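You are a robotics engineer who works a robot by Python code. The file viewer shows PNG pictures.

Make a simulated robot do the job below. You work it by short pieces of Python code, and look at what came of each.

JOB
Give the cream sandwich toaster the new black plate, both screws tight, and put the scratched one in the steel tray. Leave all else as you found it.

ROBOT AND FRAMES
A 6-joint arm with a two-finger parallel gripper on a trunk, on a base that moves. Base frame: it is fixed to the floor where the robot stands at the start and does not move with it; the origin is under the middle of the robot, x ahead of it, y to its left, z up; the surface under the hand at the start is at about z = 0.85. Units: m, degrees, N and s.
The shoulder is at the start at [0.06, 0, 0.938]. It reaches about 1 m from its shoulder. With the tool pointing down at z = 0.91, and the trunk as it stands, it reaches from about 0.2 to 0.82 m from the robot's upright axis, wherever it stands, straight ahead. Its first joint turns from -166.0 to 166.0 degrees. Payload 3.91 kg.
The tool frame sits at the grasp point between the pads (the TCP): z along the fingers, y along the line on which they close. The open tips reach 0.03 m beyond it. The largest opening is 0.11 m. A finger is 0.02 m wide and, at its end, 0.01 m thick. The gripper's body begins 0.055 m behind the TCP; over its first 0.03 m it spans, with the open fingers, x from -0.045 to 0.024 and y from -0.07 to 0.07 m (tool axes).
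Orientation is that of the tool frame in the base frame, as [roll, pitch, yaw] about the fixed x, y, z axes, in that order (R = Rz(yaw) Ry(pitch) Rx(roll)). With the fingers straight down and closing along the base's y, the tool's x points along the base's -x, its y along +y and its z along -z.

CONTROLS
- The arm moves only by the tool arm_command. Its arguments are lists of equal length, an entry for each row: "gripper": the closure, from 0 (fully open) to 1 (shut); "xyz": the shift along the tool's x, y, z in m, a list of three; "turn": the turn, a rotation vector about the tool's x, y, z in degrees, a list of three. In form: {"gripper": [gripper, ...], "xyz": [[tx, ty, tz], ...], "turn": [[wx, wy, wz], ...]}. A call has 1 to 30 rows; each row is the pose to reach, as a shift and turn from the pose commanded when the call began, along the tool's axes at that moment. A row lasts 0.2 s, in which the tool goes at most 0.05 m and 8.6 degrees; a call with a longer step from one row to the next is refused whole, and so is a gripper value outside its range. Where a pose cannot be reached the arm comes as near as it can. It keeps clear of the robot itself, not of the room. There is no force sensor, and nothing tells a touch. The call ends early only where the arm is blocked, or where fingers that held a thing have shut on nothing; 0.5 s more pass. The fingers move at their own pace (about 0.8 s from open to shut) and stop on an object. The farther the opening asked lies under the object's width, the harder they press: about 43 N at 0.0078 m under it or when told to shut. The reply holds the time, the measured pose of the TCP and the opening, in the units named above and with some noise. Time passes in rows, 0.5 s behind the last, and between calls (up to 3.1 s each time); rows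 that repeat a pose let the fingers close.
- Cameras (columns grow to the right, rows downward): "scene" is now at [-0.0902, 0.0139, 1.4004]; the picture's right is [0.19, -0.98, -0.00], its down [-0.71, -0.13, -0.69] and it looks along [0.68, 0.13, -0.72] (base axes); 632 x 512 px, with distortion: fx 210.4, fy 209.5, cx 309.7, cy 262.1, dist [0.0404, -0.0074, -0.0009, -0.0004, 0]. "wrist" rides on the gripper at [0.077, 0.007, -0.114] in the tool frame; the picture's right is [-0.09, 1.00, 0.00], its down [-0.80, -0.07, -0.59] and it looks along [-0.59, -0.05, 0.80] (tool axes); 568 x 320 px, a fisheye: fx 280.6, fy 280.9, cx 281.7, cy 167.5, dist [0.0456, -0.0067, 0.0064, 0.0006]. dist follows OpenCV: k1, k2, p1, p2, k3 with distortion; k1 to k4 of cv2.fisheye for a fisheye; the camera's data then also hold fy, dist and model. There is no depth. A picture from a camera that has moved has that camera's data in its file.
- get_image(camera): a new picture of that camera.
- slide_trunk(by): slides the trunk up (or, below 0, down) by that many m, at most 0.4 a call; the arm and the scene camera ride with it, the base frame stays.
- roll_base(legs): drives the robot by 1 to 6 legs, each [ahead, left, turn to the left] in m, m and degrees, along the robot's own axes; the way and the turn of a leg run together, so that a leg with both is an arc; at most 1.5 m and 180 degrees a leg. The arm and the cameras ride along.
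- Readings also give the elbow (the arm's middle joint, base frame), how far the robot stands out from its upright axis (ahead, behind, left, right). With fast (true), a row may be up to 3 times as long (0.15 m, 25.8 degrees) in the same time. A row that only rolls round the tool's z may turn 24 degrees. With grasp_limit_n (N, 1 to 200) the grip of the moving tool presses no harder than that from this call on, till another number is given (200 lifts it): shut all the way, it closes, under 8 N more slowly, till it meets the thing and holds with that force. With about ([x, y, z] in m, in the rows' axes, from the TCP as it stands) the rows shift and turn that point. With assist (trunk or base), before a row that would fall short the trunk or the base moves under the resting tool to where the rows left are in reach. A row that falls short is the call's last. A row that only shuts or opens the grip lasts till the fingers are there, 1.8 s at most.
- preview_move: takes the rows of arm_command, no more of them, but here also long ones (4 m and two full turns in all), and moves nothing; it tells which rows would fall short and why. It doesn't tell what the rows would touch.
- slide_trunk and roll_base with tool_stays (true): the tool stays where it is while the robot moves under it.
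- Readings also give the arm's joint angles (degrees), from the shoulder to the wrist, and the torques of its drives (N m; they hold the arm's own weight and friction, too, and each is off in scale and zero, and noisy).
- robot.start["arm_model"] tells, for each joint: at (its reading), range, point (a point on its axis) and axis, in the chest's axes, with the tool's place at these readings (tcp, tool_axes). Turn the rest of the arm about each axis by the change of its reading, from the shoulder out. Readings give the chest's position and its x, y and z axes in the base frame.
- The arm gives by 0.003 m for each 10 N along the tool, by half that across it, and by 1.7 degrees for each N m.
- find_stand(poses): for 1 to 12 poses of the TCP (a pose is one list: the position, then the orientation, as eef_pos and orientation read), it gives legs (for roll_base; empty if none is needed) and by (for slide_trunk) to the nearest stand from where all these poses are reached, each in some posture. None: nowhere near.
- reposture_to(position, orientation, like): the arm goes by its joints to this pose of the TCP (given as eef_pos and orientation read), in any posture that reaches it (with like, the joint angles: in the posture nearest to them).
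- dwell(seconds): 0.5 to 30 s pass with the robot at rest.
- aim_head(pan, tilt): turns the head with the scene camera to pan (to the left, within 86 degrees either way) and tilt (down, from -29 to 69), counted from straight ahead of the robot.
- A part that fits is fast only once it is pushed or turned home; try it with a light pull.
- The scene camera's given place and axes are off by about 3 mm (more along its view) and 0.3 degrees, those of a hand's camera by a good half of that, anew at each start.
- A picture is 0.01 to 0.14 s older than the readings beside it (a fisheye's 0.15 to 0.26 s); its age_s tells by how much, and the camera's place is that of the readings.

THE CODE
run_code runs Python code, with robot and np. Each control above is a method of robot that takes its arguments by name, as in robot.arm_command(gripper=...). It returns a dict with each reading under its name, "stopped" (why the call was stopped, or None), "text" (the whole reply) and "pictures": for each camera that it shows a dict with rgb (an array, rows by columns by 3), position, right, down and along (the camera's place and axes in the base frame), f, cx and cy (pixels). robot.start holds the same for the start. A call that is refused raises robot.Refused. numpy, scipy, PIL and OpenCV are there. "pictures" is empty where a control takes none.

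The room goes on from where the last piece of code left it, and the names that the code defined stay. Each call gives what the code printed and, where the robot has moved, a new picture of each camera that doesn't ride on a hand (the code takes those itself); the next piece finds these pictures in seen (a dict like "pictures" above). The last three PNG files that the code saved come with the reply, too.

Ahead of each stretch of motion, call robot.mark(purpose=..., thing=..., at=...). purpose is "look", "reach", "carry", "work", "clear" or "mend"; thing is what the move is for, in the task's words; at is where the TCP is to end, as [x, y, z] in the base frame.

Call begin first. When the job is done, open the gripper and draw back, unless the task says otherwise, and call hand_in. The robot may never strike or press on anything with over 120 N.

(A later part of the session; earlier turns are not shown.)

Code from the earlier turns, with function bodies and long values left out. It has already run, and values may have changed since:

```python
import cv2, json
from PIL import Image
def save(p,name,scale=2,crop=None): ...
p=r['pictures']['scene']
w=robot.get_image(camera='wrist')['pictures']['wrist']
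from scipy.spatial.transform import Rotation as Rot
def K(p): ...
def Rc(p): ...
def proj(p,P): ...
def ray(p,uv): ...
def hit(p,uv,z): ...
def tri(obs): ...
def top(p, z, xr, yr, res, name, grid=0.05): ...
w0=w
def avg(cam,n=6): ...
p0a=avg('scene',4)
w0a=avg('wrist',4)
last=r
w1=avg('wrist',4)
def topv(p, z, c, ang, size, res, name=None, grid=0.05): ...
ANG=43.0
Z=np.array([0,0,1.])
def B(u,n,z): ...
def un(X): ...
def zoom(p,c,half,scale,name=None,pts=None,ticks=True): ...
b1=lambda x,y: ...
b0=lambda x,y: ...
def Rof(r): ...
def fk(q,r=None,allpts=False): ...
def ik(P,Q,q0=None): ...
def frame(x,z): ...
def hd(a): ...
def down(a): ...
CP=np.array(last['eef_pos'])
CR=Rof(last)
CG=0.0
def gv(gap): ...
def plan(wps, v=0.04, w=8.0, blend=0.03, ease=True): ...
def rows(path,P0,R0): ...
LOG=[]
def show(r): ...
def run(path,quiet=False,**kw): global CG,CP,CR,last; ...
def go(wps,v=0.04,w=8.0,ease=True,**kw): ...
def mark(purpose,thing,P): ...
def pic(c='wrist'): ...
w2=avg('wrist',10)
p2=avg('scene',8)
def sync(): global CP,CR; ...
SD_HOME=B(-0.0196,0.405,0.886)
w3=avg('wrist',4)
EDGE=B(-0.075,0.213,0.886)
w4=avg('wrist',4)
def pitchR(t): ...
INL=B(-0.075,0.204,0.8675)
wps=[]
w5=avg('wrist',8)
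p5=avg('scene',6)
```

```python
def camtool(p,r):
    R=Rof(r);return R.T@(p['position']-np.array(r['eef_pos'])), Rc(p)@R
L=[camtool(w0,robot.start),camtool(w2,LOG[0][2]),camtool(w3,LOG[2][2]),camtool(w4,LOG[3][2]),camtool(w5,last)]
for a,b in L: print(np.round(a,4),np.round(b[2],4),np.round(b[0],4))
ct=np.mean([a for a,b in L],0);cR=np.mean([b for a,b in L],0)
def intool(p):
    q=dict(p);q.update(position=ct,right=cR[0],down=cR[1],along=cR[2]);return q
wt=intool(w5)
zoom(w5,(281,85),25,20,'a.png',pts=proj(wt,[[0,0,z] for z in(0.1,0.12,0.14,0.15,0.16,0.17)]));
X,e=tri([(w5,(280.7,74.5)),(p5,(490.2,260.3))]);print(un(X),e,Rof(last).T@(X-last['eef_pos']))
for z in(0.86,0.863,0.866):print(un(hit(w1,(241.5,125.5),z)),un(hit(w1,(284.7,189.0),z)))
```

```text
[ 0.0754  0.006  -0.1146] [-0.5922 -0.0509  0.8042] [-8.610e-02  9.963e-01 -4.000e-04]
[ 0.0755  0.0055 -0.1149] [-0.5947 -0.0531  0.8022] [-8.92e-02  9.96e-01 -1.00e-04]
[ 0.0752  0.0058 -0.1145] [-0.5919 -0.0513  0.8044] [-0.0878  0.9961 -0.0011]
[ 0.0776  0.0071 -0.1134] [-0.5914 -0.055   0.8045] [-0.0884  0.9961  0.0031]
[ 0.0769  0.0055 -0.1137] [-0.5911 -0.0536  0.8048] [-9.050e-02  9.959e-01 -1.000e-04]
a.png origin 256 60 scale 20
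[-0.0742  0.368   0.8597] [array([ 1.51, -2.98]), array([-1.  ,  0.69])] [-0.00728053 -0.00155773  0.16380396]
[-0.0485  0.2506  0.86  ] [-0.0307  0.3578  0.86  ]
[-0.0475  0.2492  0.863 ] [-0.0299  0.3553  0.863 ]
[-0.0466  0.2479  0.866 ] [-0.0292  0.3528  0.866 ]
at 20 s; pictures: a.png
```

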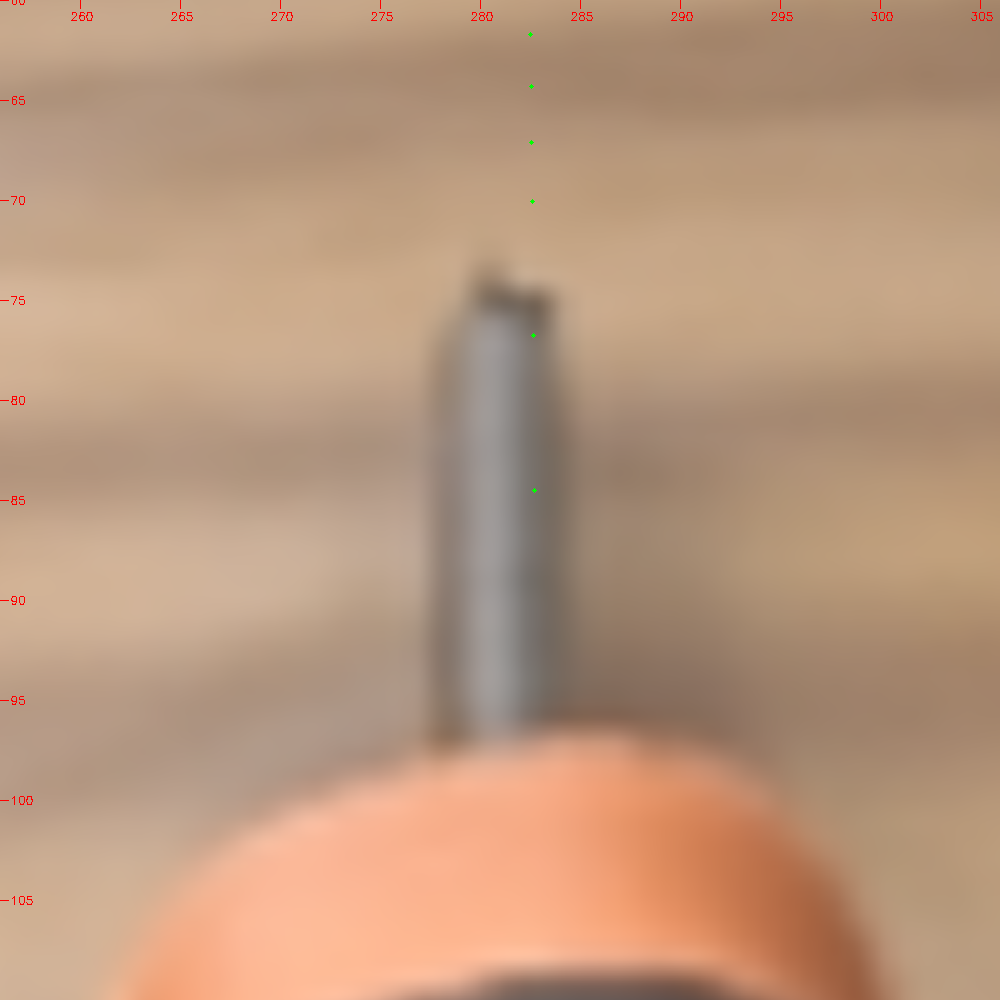

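```python
def moved(p,a,b):
    # view p carried by the rigid motion that takes camera a to camera b
    M=Rc(b).T@Rc(a);q=dict(p)
    q['position']=b['position']+M@(p['position']-a['position'])
    for k in('right','down','along'):q[k]=M@p[k]
    return q
w1m,w2m=moved(w1,w3,w4),moved(w2,w3,w4)
X,e=tri([(w5,(281,74.5)),(w1m,(241.5,125.5))]);print('tip',un(X),e)
X,e=tri([(w5,(273.5,163)),(w2m,(281,148))]);print('hang hole',un(X),e)
X,e=tri([(w4,(270,38)),(w1m,(284.7,189.0))]);print('root',un(X),e)
X,e=tri([(w4,(67,82.7)),(w1,(318.3,121.1)),(w5,(132,114))]);print('yellow hole',un(X),e,proj(p5,X))
X,e=tri([(w2,(33.3,89)),(w5,(436.5,58.5))]);print('white hole',un(X),e,proj(p5,X))
X,e=tri([(w2,(106,116.5)),(w3,(51,161.5)),(w5,(350,23.5))]);print('jar',un(X),e,proj(p5,X))
zoom(w5,(283,140),(60,75),7,'a.png');zoom(w4,(283,110),(60,110),5,'b.png');
for i,ww in ((0,w2),(2,w3),(3,w4),(5,w5)):
    P,R,r=LOG[i];print(np.round(R.T@(ww['position']-P),4),np.round(un(ww['position']-r['eef_pos']-Rof(r)@[.077,.007,-.114]),4))
```

```text
tip [-0.0741  0.3708  0.8552] [array([1.53, 0.41]), array([-1.18,  0.71])]
hang hole [-0.0728  0.1777  0.8822] [array([ 0.67, -0.02]), array([-0.32,  0.05])]
root [-0.0749  0.2662  0.8621] [array([1.63, 0.77]), array([-0.65, -0.03])]
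yellow hole [0.0371 0.2657 0.8744] [array([ 0.55, -0.25]), array([-0.13,  0.35]), array([-0.74,  0.18])] [465.76216858 278.11078156]
white hole [-0.2653  0.4095  0.8584] [array([ 1.5 , -0.16]), array([ 0.98, -0.75])] [547.10156825 258.38847692]
jar [-0.1536  0.4176  0.8963] [array([ 0.3 , -0.22]), array([-2.64,  1.31]), array([-0.79,  1.02])] [516.63803408 245.40000029]
a.png origin 223 65 scale 7
b.png origin 223 0 scale 5
[ 0.0754  0.0075 -0.116 ] [-0.0012  0.0018  0.0009]
[ 0.0753  0.006  -0.1138] [-0.0008  0.002   0.0005]
[ 0.0775  0.0068 -0.1141] [-0.0001  0.0007 -0.0006]
[ 0.0762  0.0064 -0.1135] [ 0.0015  0.0003 -0.0001]
at 20 s; pictures: a.png, b.png
```

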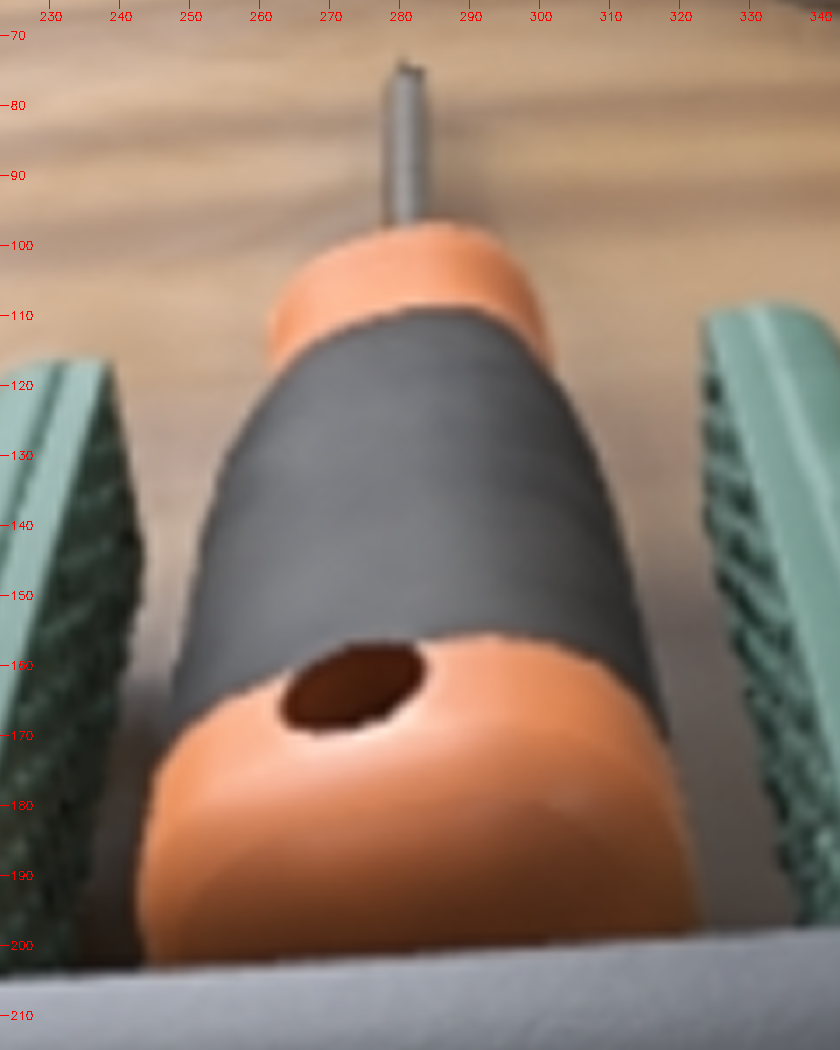

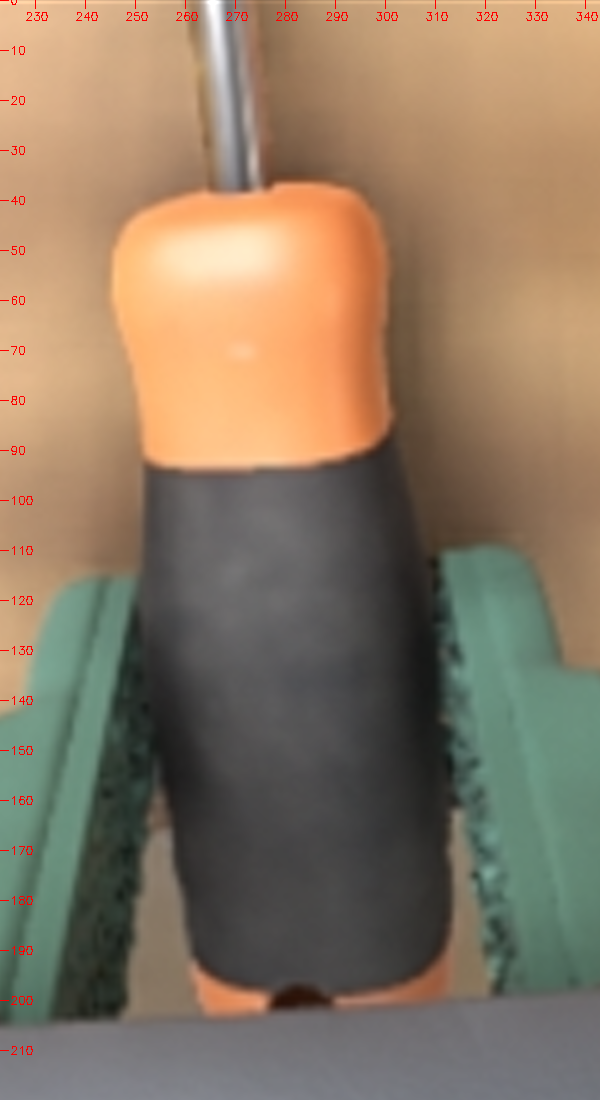

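```python
INL=B(-0.0747,0.209,0.8663);INR=pitchR(86)
mark('reach','screwdriver',INL)
go([(INL,INR,None)],v=0.01,w=4,ease=False,quiet=True)
wa=avg('wrist',6)
run([(CP,CR,1.0)])
w6=avg('wrist',8)
ct=np.array([0.0766,0.0066,-0.114]);cR=Rc(w0)@np.diag([-1,1,-1.])
ax=proj(intool(w6),[[0,0,z] for z in(0.1,0.12,0.14,0.15,0.162)])
Image.fromarray(np.hstack([zoom(x,(281,80),25,14,pts=ax) for x in(wa,w6)])).save('a.png');save(w6,'b.png')
```

```text
t 21.4 pos [-0.0752  0.2085  0.8662] err mm [-0.5 -0.5 -0.1] rot err [-0.   -0.15  0.01] gap 0.0329 
   q [69.2, 54.2, 0.0, 85.2, 93.1, 82.0, 40.3] tq [-0.24, -24.32, 0.21, -2.47, 0.87, 0.91, -0.07]
at 21 s; pictures: scene, a.png, b.png
```

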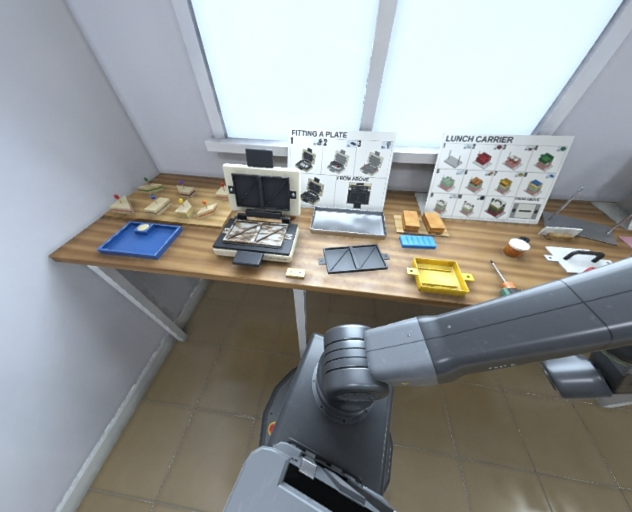

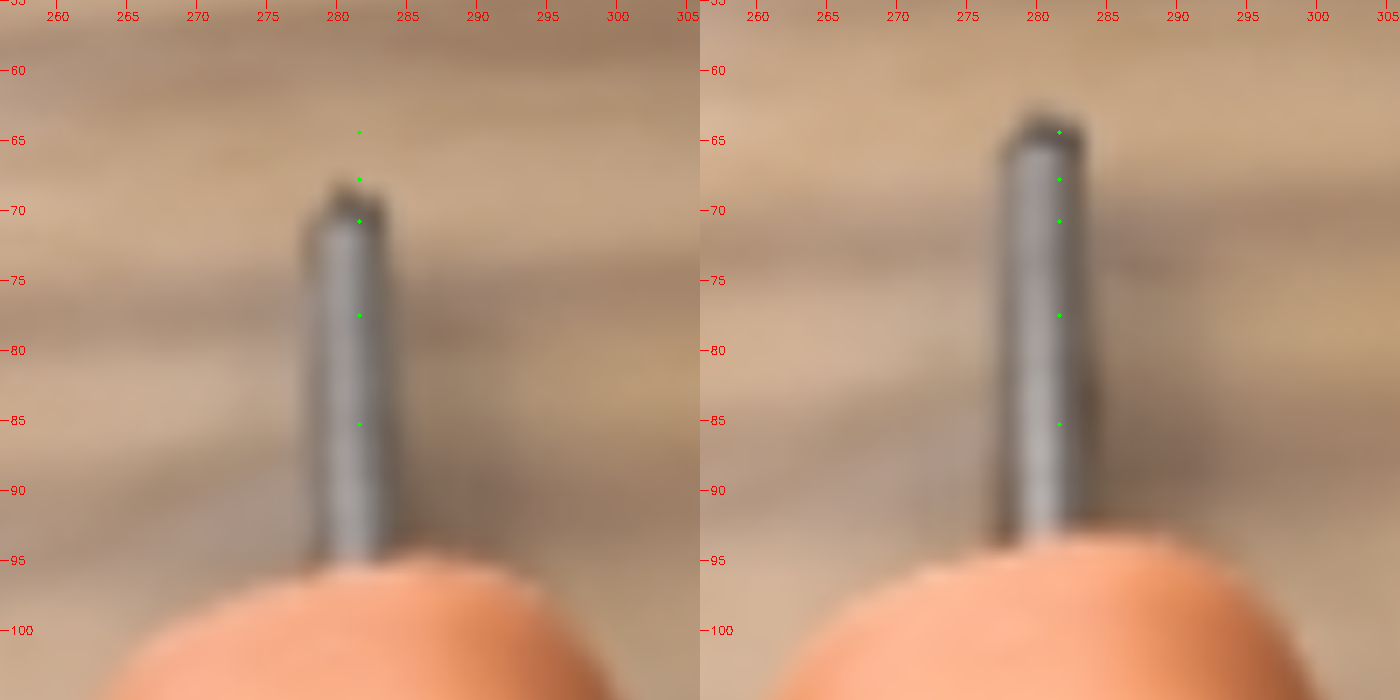

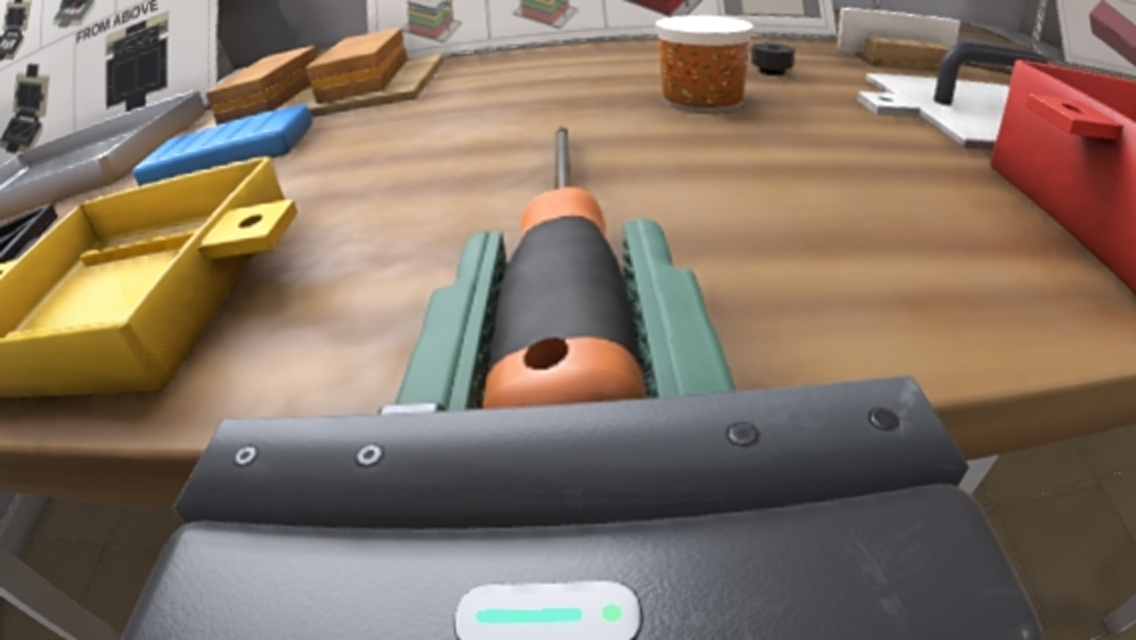

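```python
def ap(a,t): return down(a)@Rot.from_rotvec([0,np.radians(t),0]).as_matrix()
def check(path,every=3):
    q=last['joint angles']
    for i,(P,R,g) in enumerate(path):
        q,e=ik(P,R,q)
        if i%every==0 or i==len(path)-1: print(i,q,round(e,4),'tip',un(P+R[:,2]*0.162))
HR=B(0.606,0.337,1.105)
path=plan([(B(-0.07,0.208,0.92),ap(0,82),None),(B(0.1,0.25,1.04),ap(10,50),None),(B(0.35,0.32,1.11),ap(30,20),None),(HR,down(56),None)],v=0.045)
check(path)
pv=robot.preview_move(**rows(path,CP,CR));print(pv['text'])
```

```text
0 [69.  52.2  0.  85.8 92.5 81.1 42.1] 0.0 tip [-0.0736  0.3702  0.8645]
3 [62.3 31.6  0.  92.7 79.2 70.2 58.8] 0.0 tip [0.001  0.3756 0.9093]
6 [44.2 11.2  0.  96.  54.2 61.8 89.7] 0.0 tip [0.1209 0.374  0.9328]
9 [ 17.2   0.7   0.   96.6  29.7  60.8 119.8] 0.0 tip [0.2493 0.3735 0.942 ]
12 [-10.9   1.    0.   90.5  11.2  70.6 145.7] 0.0 tip [0.372  0.3676 0.9544]
15 [-34.1   6.9   0.   84.5   2.8  78.8 157.7] 0.0 tip [0.4922 0.3516 0.9482]
18 [-4.920e+01  1.740e+01  0.000e+00  7.310e+01  1.000e-01  8.860e+01
  1.611e+02] 0.0 tip [0.5957 0.3382 0.9433]
19 [-50.4  18.7   0.   71.5  -0.   89.8 161.2] 0.0 tip [0.606 0.337 0.943]
every row is in reach
at 21 s; pictures: scene
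```

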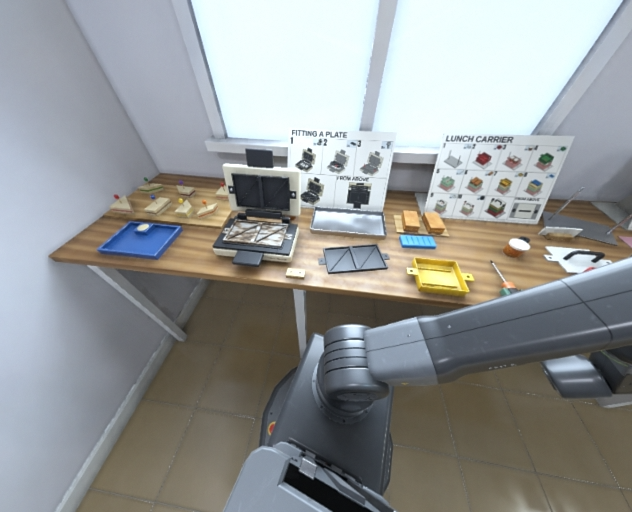

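```python
np.set_printoptions(suppress=True,linewidth=160)
mark('carry','screwdriver to the right screw',HR)
run(path)
w7=avg('wrist',12);p7=avg('scene',10)
save(w7,'a.png');zoom(w7,(281,62),30,16,'b.png');zoom(p7,proj(p7,B(0.606,0.337,0.94)),35,14,'c.png');
```

```text
t 26.5 pos [0.6051 0.3366 1.1055] err mm [-0.9 -0.4  0.5] rot err [ 0.17  0.11 -0.  ] gap 0.0329 
   q [-50.2, 18.1, 0.0, 72.2, 0.1, 89.7, 160.8] tq [-0.2, -15.5, 0.24, -7.15, -1.04, -0.14, -0.06]  
b.png origin 251 32 scale 16
c.png origin 254 195 scale 14
at 27 s; pictures: scene, a.png, b.png, c.png
```

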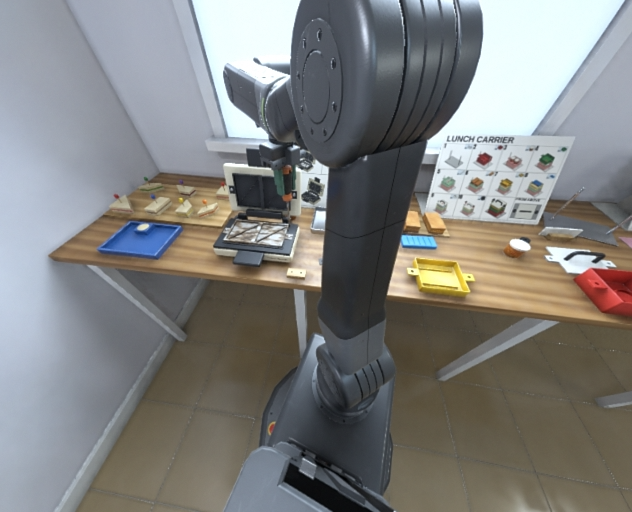

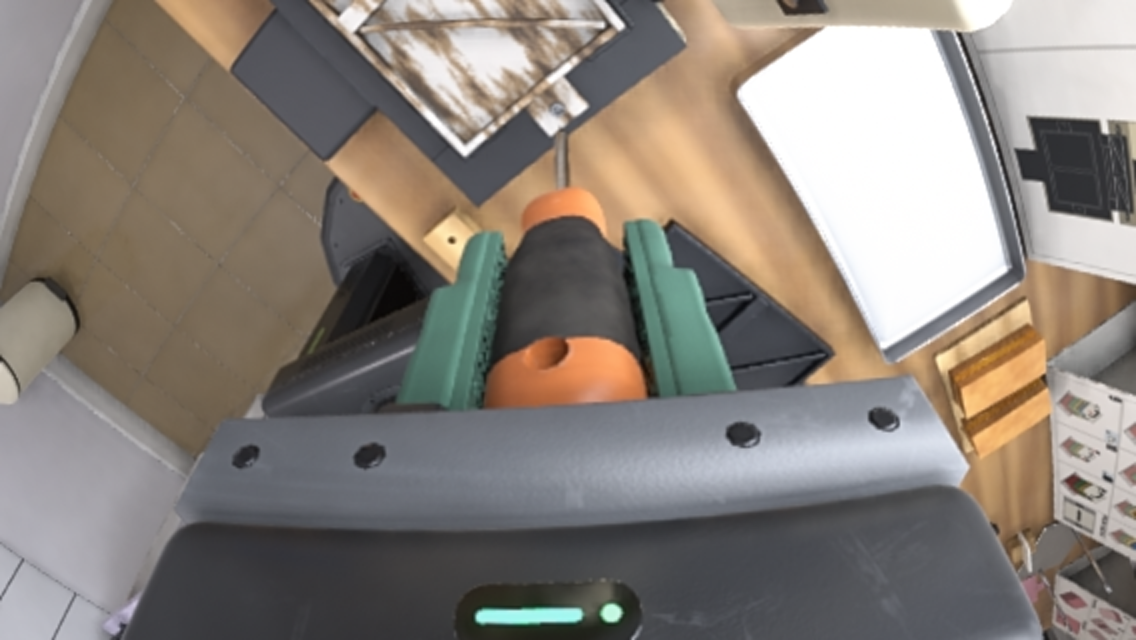

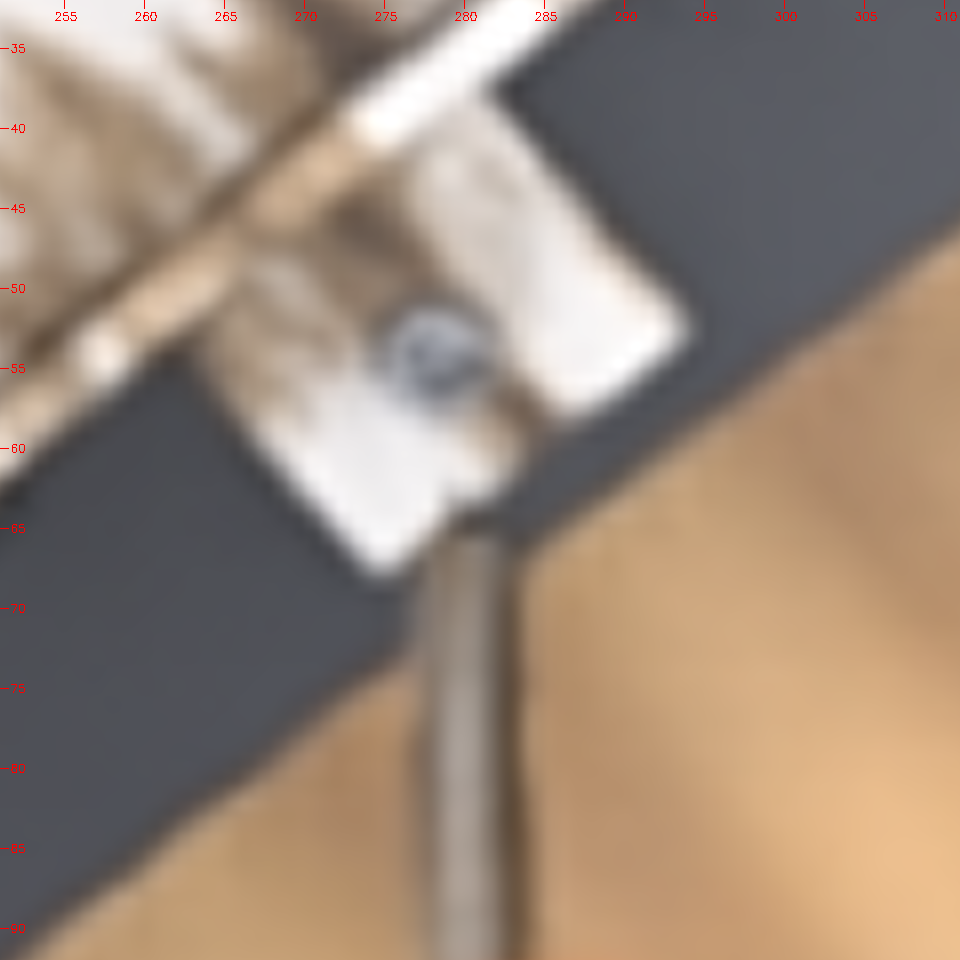

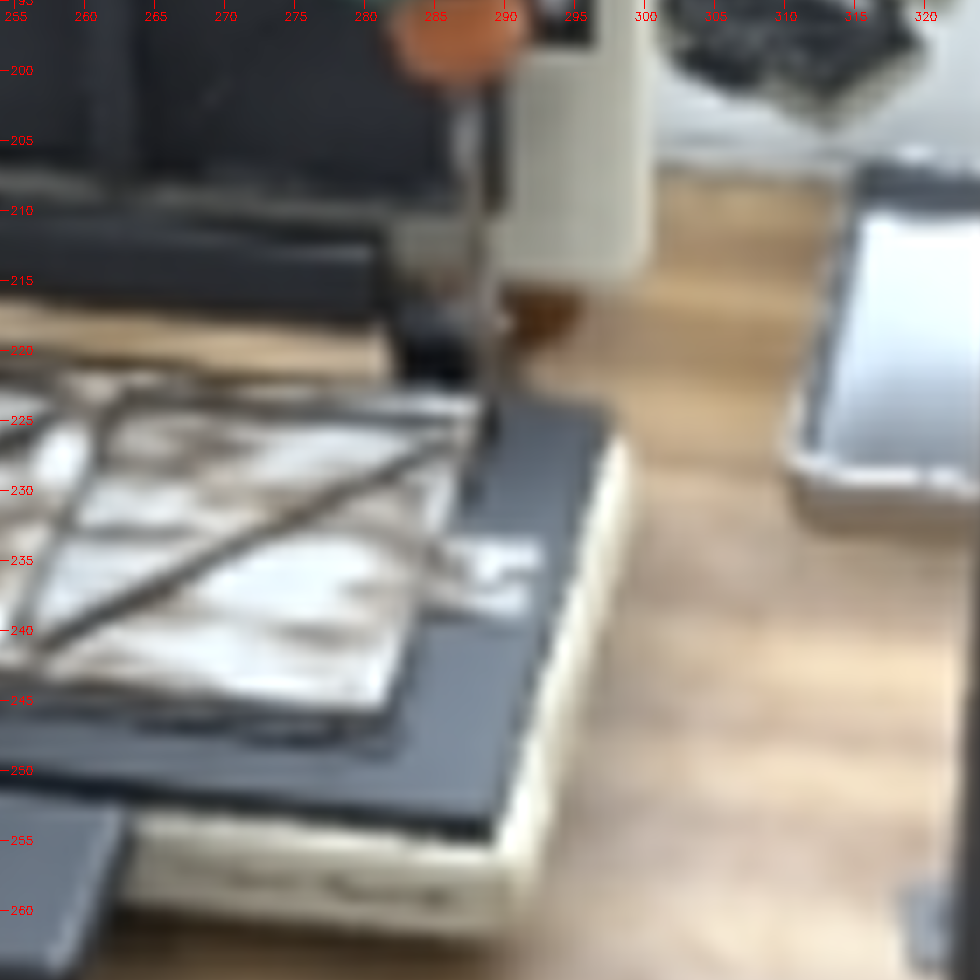

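```python
s7=(278.3,54.0)
for o in ([(w7,s7),(w0a,(545.05,226.05))],[(w7,s7),(p7,(288.6,235.6))],[(w7,s7),(p0a,b0(590,537))]):
    X,e=tri(o);print(un(X),e)
X,e=tri([(w7,(280.5,64)),(p7,(289.0,227.0))]);print('tip',un(X),e)
def tcp_from(p):
    R=Rc(p).T@cR; return p['position']-R@ct,R
P,R=tcp_from(w7);print(un(P),un(R[:,2]),un(P+R[:,2]*.162),proj(p7,P+R[:,2]*.162))
topv(w7,0.91,B(0.64,0.32,0),ANG,(0.24,0.26),0.00025,'a.png',0.02);
topv(p2,0.91,B(0.72,0.32,0),ANG,(0.4,0.26),0.0004,'b.png',0.02);
topv(w0a,0.91,B(0.64,0.32,0),ANG,(0.24,0.26),0.00025,'c.png',0.02);
print(p2['position'],p7['position'],p2['along'],p7['along'])
```

```text
[0.6088 0.3358 0.9058] [array([-0.44,  0.44]), array([-0.31,  0.18])]
[0.6102 0.3379 0.9137] [array([0.1 , 0.06]), array([-0.03,  0.01])]
[0.6097 0.3385 0.9134] [array([ 0.82, -0.09]), array([-0.21, -0.01])]
tip [0.607  0.3394 0.9506] [array([0.73, 0.42]), array([-0.24,  0.06])]
[0.6053 0.3388 1.1057] [-0.     -0.0023 -1.    ] [0.6053 0.3384 0.9437] [289.35650338 228.88737433]
[0.1906 0.4568 1.3978] [0.1919 0.4592 1.3977] [ 0.5249 -0.4143 -0.7435] [ 0.5242 -0.4155 -0.7434]
at 27 s; pictures: a.png, b.png, c.png
```

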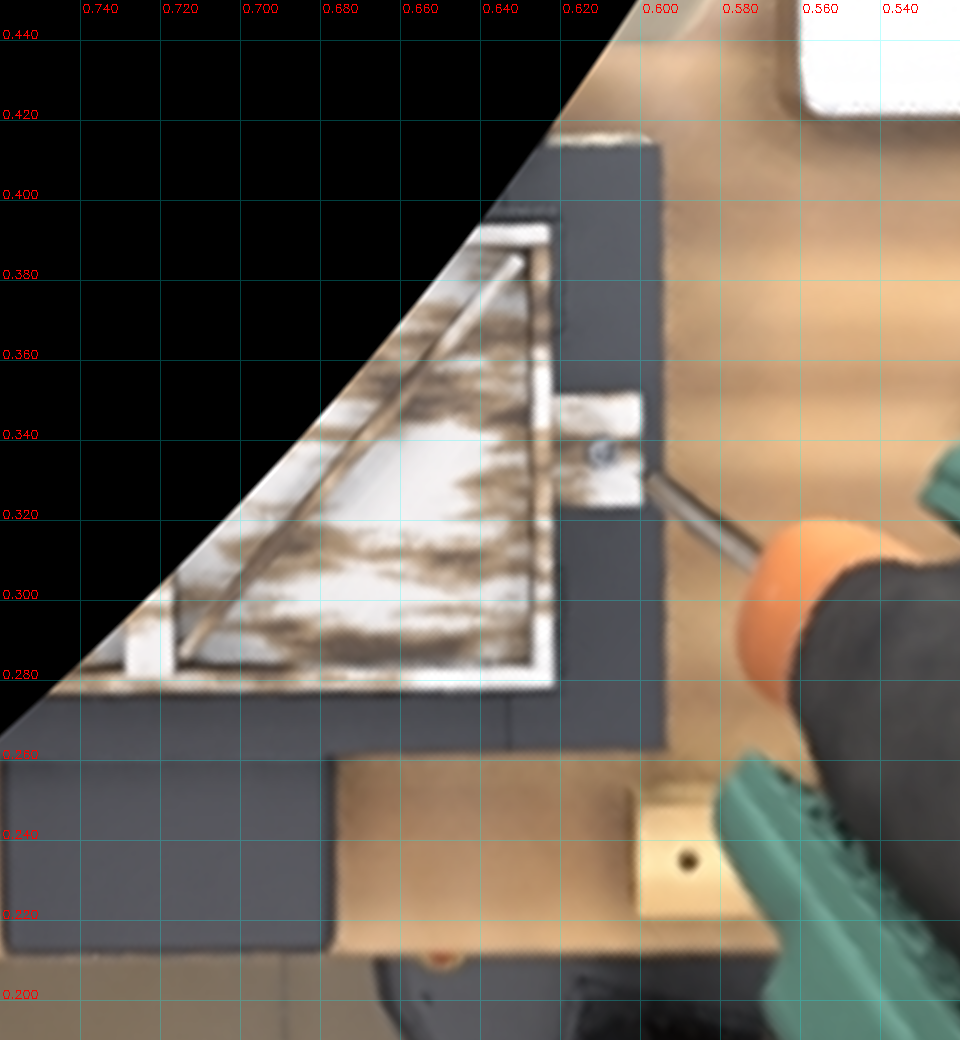

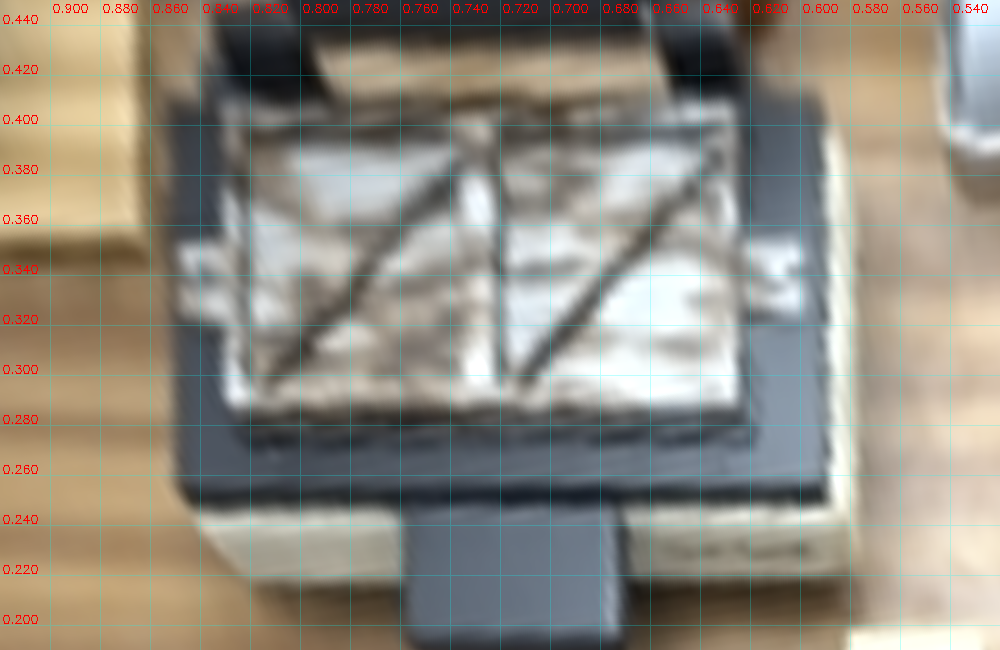

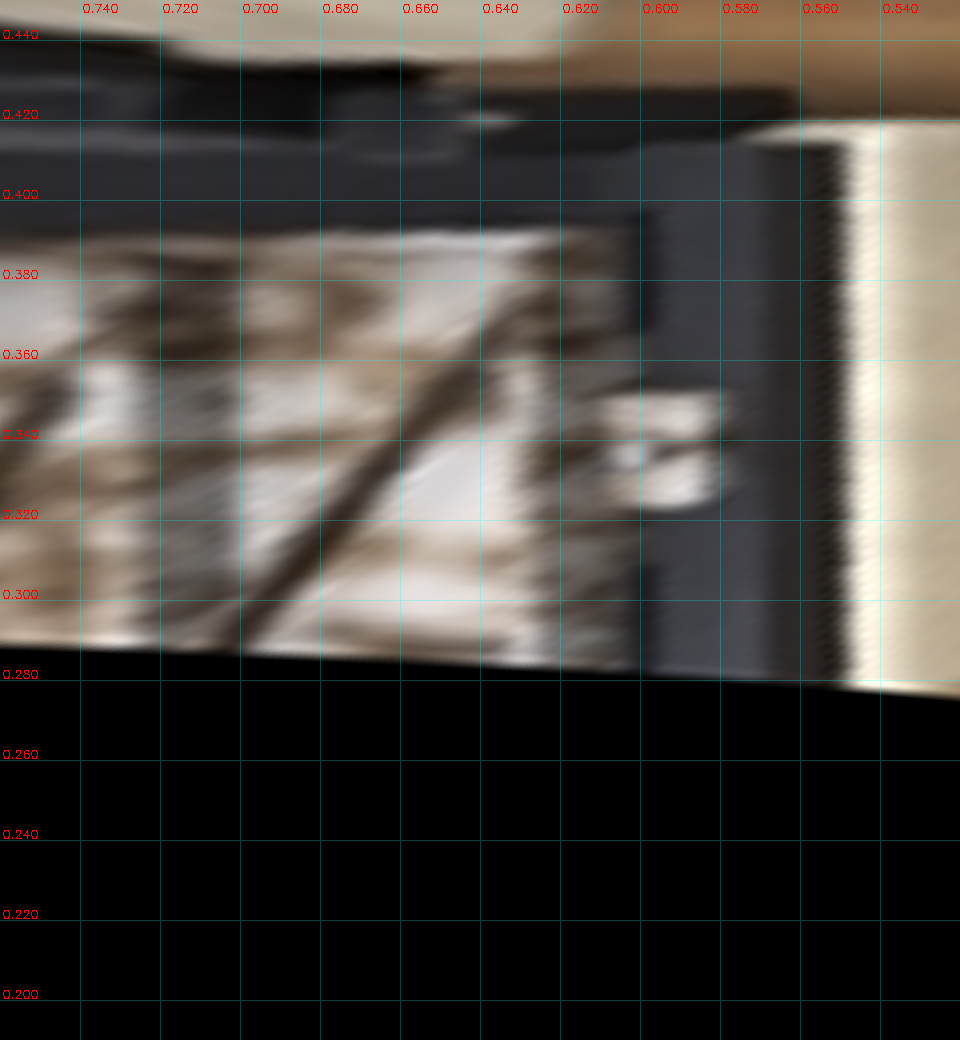

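```python
def set_tip(uv,L=0.162):
    global TIP,TIPUV
    TIPUV=np.array(uv,float);TIP=hit(intool(w6),uv,L);print('TIP',TIP)
set_tip((280.4,64.6))
def tipw(p):
    P,R=tcp_from(p);return P+R@TIP
SR=hit(w7,s7,0.906);print(un(SR),un(tipw(w7)))
T=CP+(SR+0.005*Z-tipw(w7))
mark('reach','right screw',T)
go([(T,None,None)],v=0.02)
w8=avg('wrist',12);p8=avg('scene',10)
print(un(tipw(w8)),proj(w8,SR))
def duo(w,p,name='a.png',pts=None,c=None):
    a=zoom(w,c if c is not None else (281,62),20,18,pts=pts);b=zoom(p,proj(p,tipw(w)),20,18)
    Image.fromarray(np.hstack([a,b])).save(name)
duo(w8,p8,pts=[proj(w8,SR),TIPUV])
```

```text
TIP [-0.00007825 -0.00121622  0.162     ]
[0.6089 0.3366 0.906 ] [0.6059 0.3374 0.9437]
t 27.8 pos [0.6065 0.3351 1.0721] err mm [-2.5 -1.  -0.2] rot err [0.22 0.03 0.1 ] gap 0.0329 
   q [-50.5, 19.0, 0.0, 76.3, 0.1, 84.7, 161.1] tq [0.0, -16.0, 0.25, -7.05, -1.01, -0.18, -0.09]  
[0.6088 0.336  0.9102] [280.86705176  63.08828666]
at 28 s; pictures: scene, a.png
```

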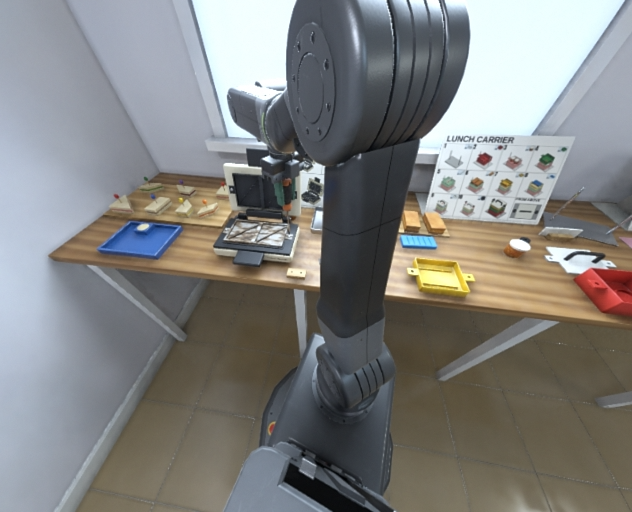

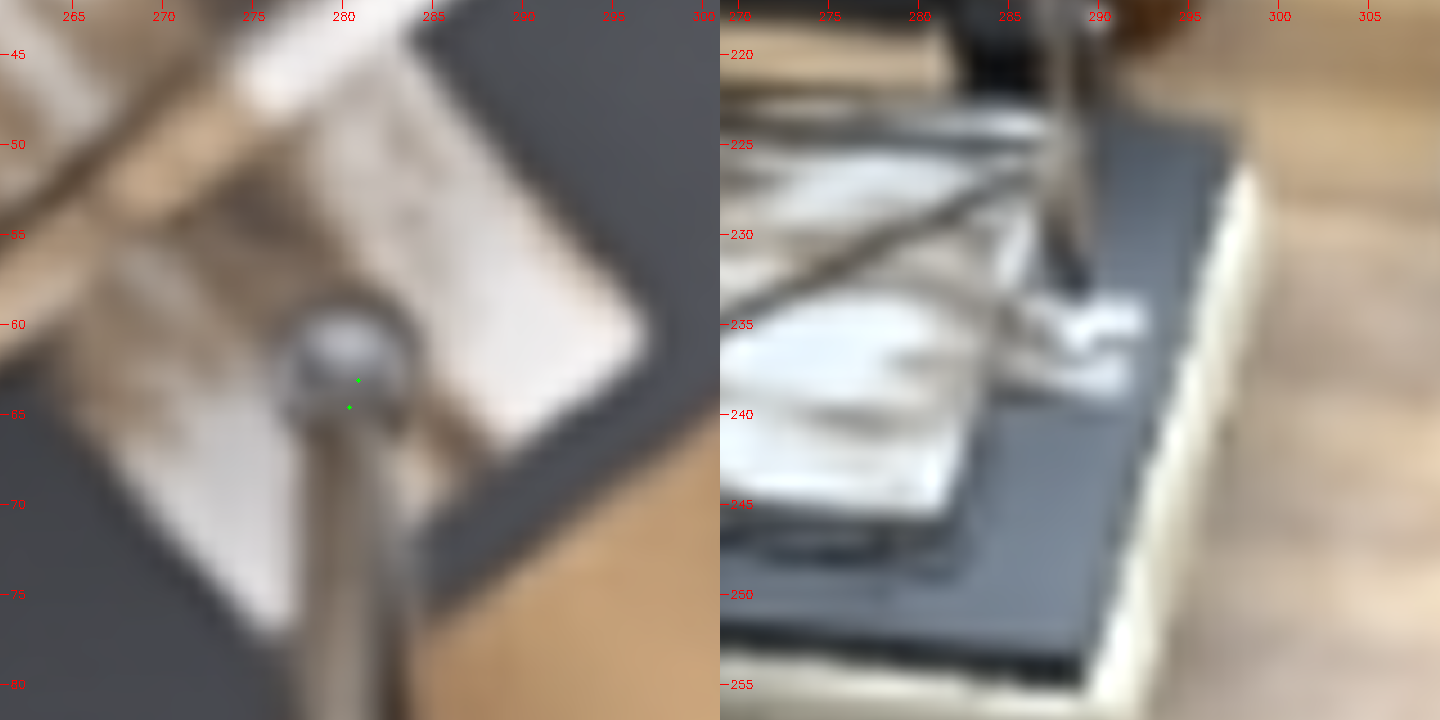

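```python
def st(n=8,name='a.png',tag=''):
    global w,p
    w=avg('wrist',n);p=avg('scene',n)
    P,R=tcp_from(w)
    print(tag,'tip',un(tipw(w)),'act-cmd mm',np.round(1000*un(P-CP),1),'tip act-cmd',np.round(1000*un(tipw(w)-CP-CR@TIP),1),'rot',np.round(un(Rot.from_matrix(R@CR.T).as_rotvec(degrees=True)),2))
    if name: duo(w,p,name,pts=[TIPUV])
    return w,p
T=CP+0.0006*CR[:,0]-0.009*Z
mark('work','right screw',T)
go([(T,None,None)],v=0.004)
w9,p9=st()
```

```text
t 28.9 pos [0.608  0.3359 1.0651] err mm [-1.5 -0.6  1.8] rot err [ 0.28 -0.05  0.1 ] gap 0.0329 
   q [-50.5, 19.4, 0.0, 76.9, 0.1, 83.9, 161.1] tq [-1.07, -12.0, 0.24, -5.41, -0.57, -0.38, 0.01]  
 tip [0.6082 0.3351 0.903 ] act-cmd mm [-1.7  0.6  1.7] tip act-cmd [-2.  -0.3  1.7] rot [ 0.3  -0.09  0.04]
at 29 s; pictures: scene, a.png
```

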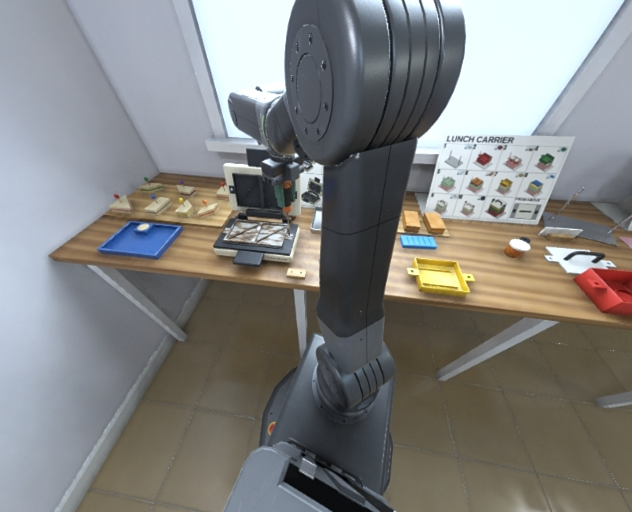

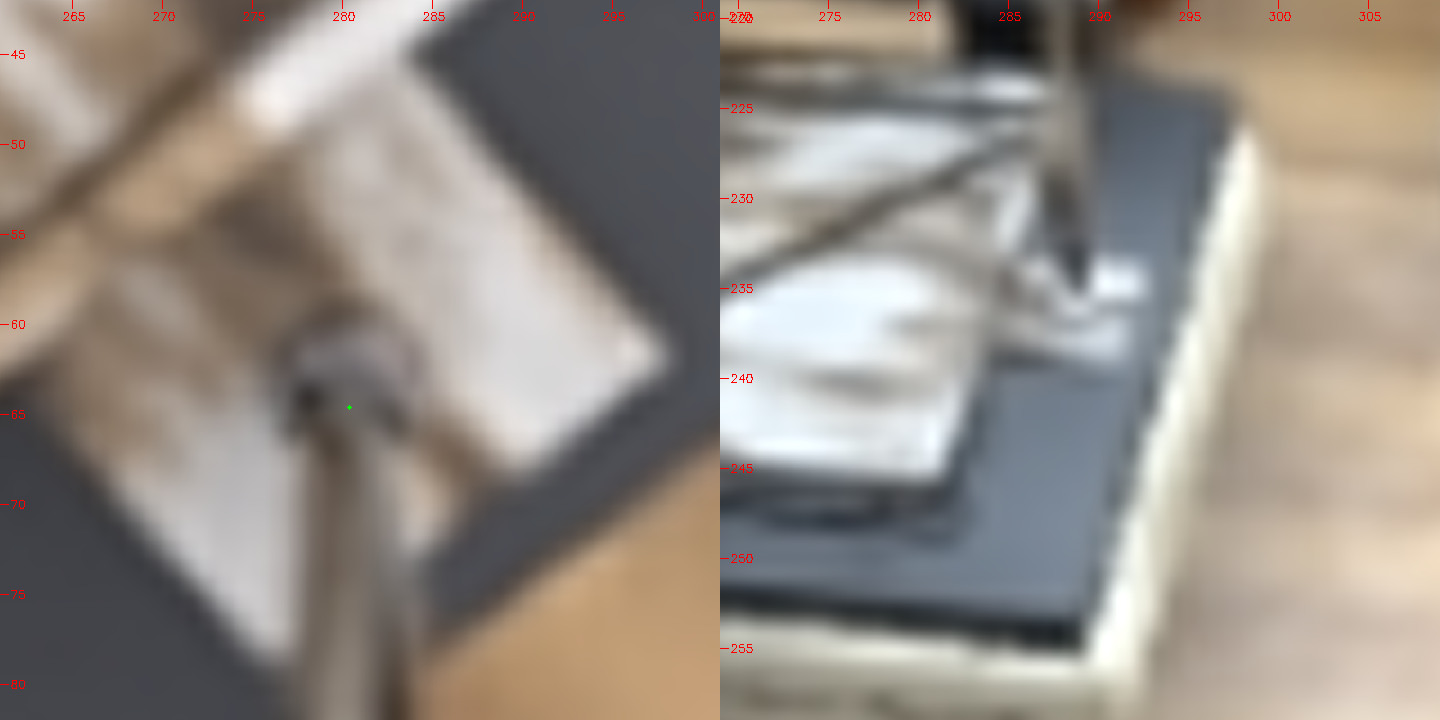

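```python
def roll(deg,step=22,dz=0.0,**kw):
    # deg>0: clockwise seen from above (tightening)
    n=int(np.ceil(abs(deg)/step))
    path=[(CP+Z*dz*i/n,CR@Rot.from_rotvec([0,0,np.radians(deg*i/n)]).as_matrix(),CG) for i in range(1,n+1)]
    return run(path,**kw)
mark('work','right screw',CP)
roll(-48,8,dz=-0.0015);w10,p10=st(name='a.png')
roll(-52,13);w11,p11=st(name='b.png')
```

```text
t 30.6 pos [0.6088 0.337  1.065 ] err mm [-0.7  0.5  3.2] rot err [ 0.02  0.1  -0.1 ] gap 0.0329 
   q [-50.5, 19.4, 0.0, 77.0, 0.1, 83.5, 113.4] tq [0.12, -13.2, 0.25, -4.34, -0.58, -0.14, -0.09]  
 tip [0.6103 0.3366 0.9031] act-cmd mm [0.7 1.6 3.3] tip act-cmd [1.1 1.3 3.3] rot [ 0.1   0.15 -0.27]
t 31.8 pos [0.6084 0.3372 1.0653] err mm [-1.1  0.7  3.5] rot err [ 0.1   0.26 -0.1 ] gap 0.0329 
   q [-50.6, 19.4, 0.0, 77.0, 0.2, 83.4, 61.3] tq [-0.13, -12.37, 0.21, -4.62, -1.02, 0.37, -0.09]  
 tip [0.6097 0.3362 0.9026] act-cmd mm [0.6 0.2 2.8] tip act-cmd [1.3 0.1 2.8] rot [ 0.01  0.26 -0.14]
at 32 s; pictures: scene, a.png, b.png
```

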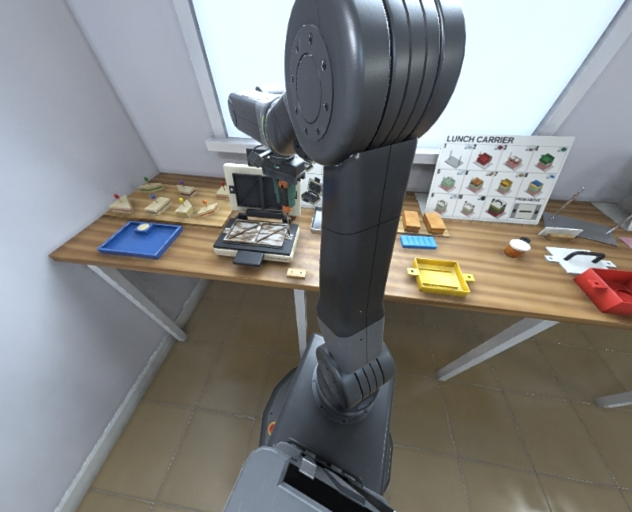

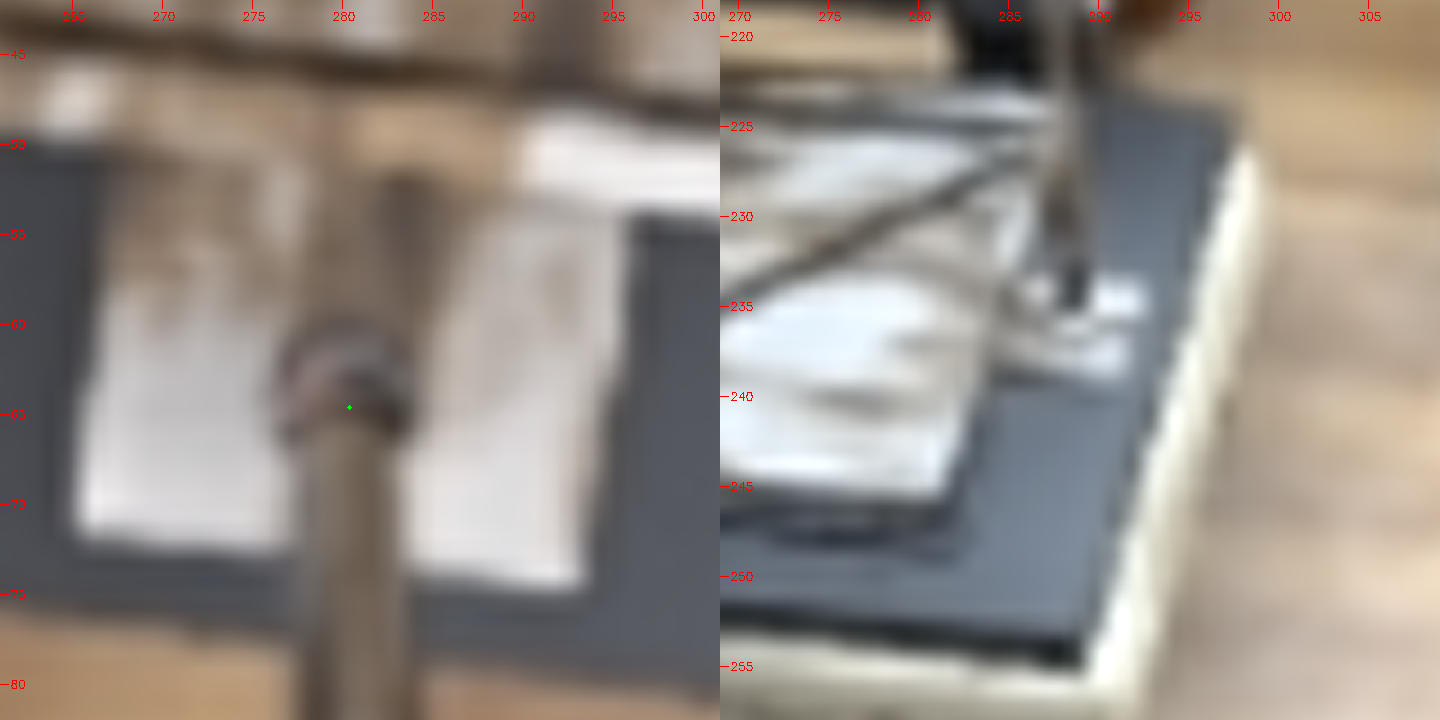

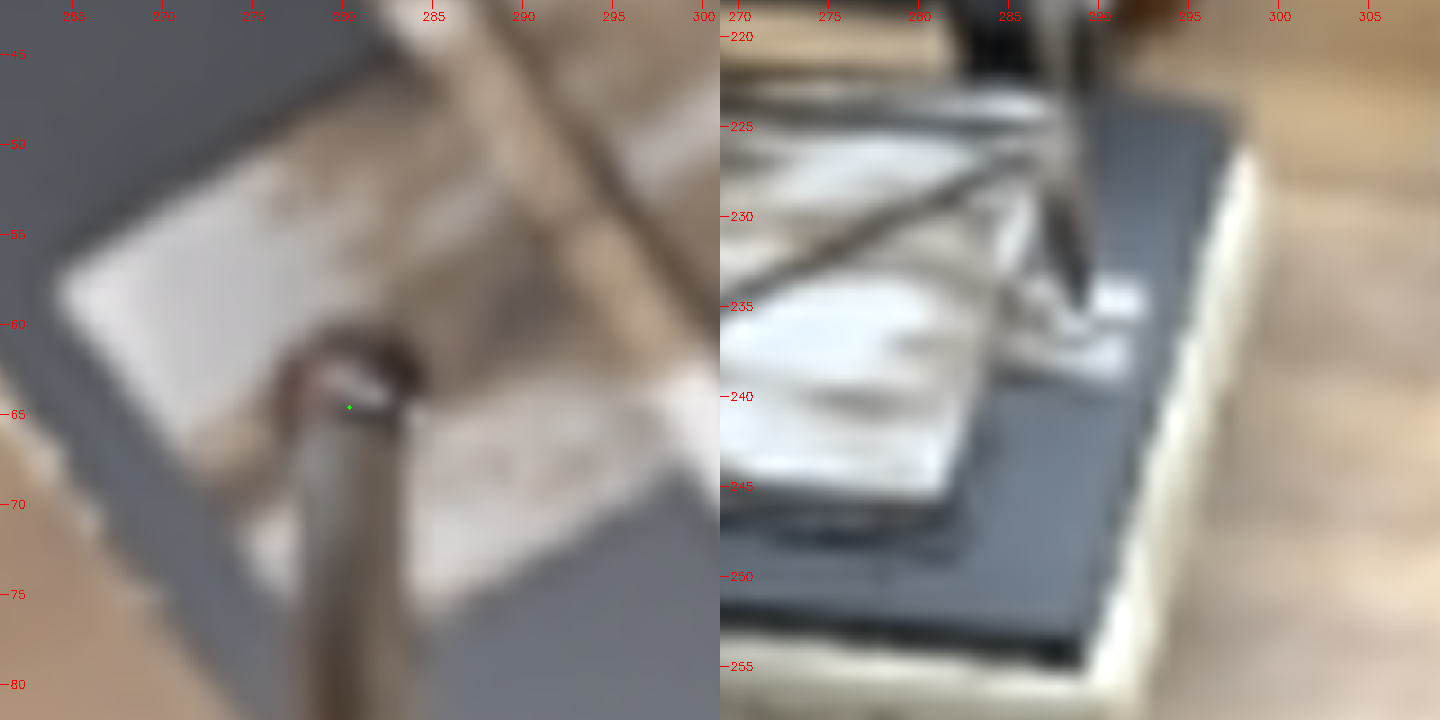

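```python
roll(-114,19);w12,p12=st(name=None)
roll(-112,19);w13,p13=st(name=None)
Image.fromarray(np.vstack([np.hstack([cv2.resize(x['rgb'],None,fx=1.5,fy=1.5,interpolation=cv2.INTER_CUBIC) for x in r]) for r in((w10,w11),(w12,w13))])).save('a.png')
Image.fromarray(np.hstack([zoom(x,(281,62),14,14) for x in(w9,w11,w12,w13)])).save('b.png')
```

```text
t 33.5 pos [0.6094 0.3352 1.0662] err mm [-0.1 -1.3  4.4] rot err [0.5 0.5 0.1] gap 0.0329 
   q [-50.4, 19.4, 0.0, 76.9, 0.8, 83.7, -53.0] tq [0.84, -11.94, 0.22, -3.95, -1.77, -0.42, -0.06]  
 tip [0.6118 0.3359 0.903 ] act-cmd mm [ 0.6 -0.3  3.2] tip act-cmd [ 2.2 -1.8  3.2] rot [ 0.52  0.58 -0.02]
t 35.0 pos [0.609  0.3364 1.0649] err mm [-0.5 -0.1  3.1] rot err [ 0.59 -0.13  0.1 ] gap 0.0329 
   q [-50.4, 19.6, 0.0, 76.6, 0.4, 84.3, -164.8] tq [0.33, -11.3, 0.13, -4.94, -0.75, -0.67, -0.08]  
 tip [0.6109 0.3353 0.9044] act-cmd mm [0.4 1.2 4.6] tip act-cmd [ 0.3 -0.7  4.6] rot [ 0.67 -0.03 -0.17]
at 35 s; pictures: scene, a.png, b.png
```

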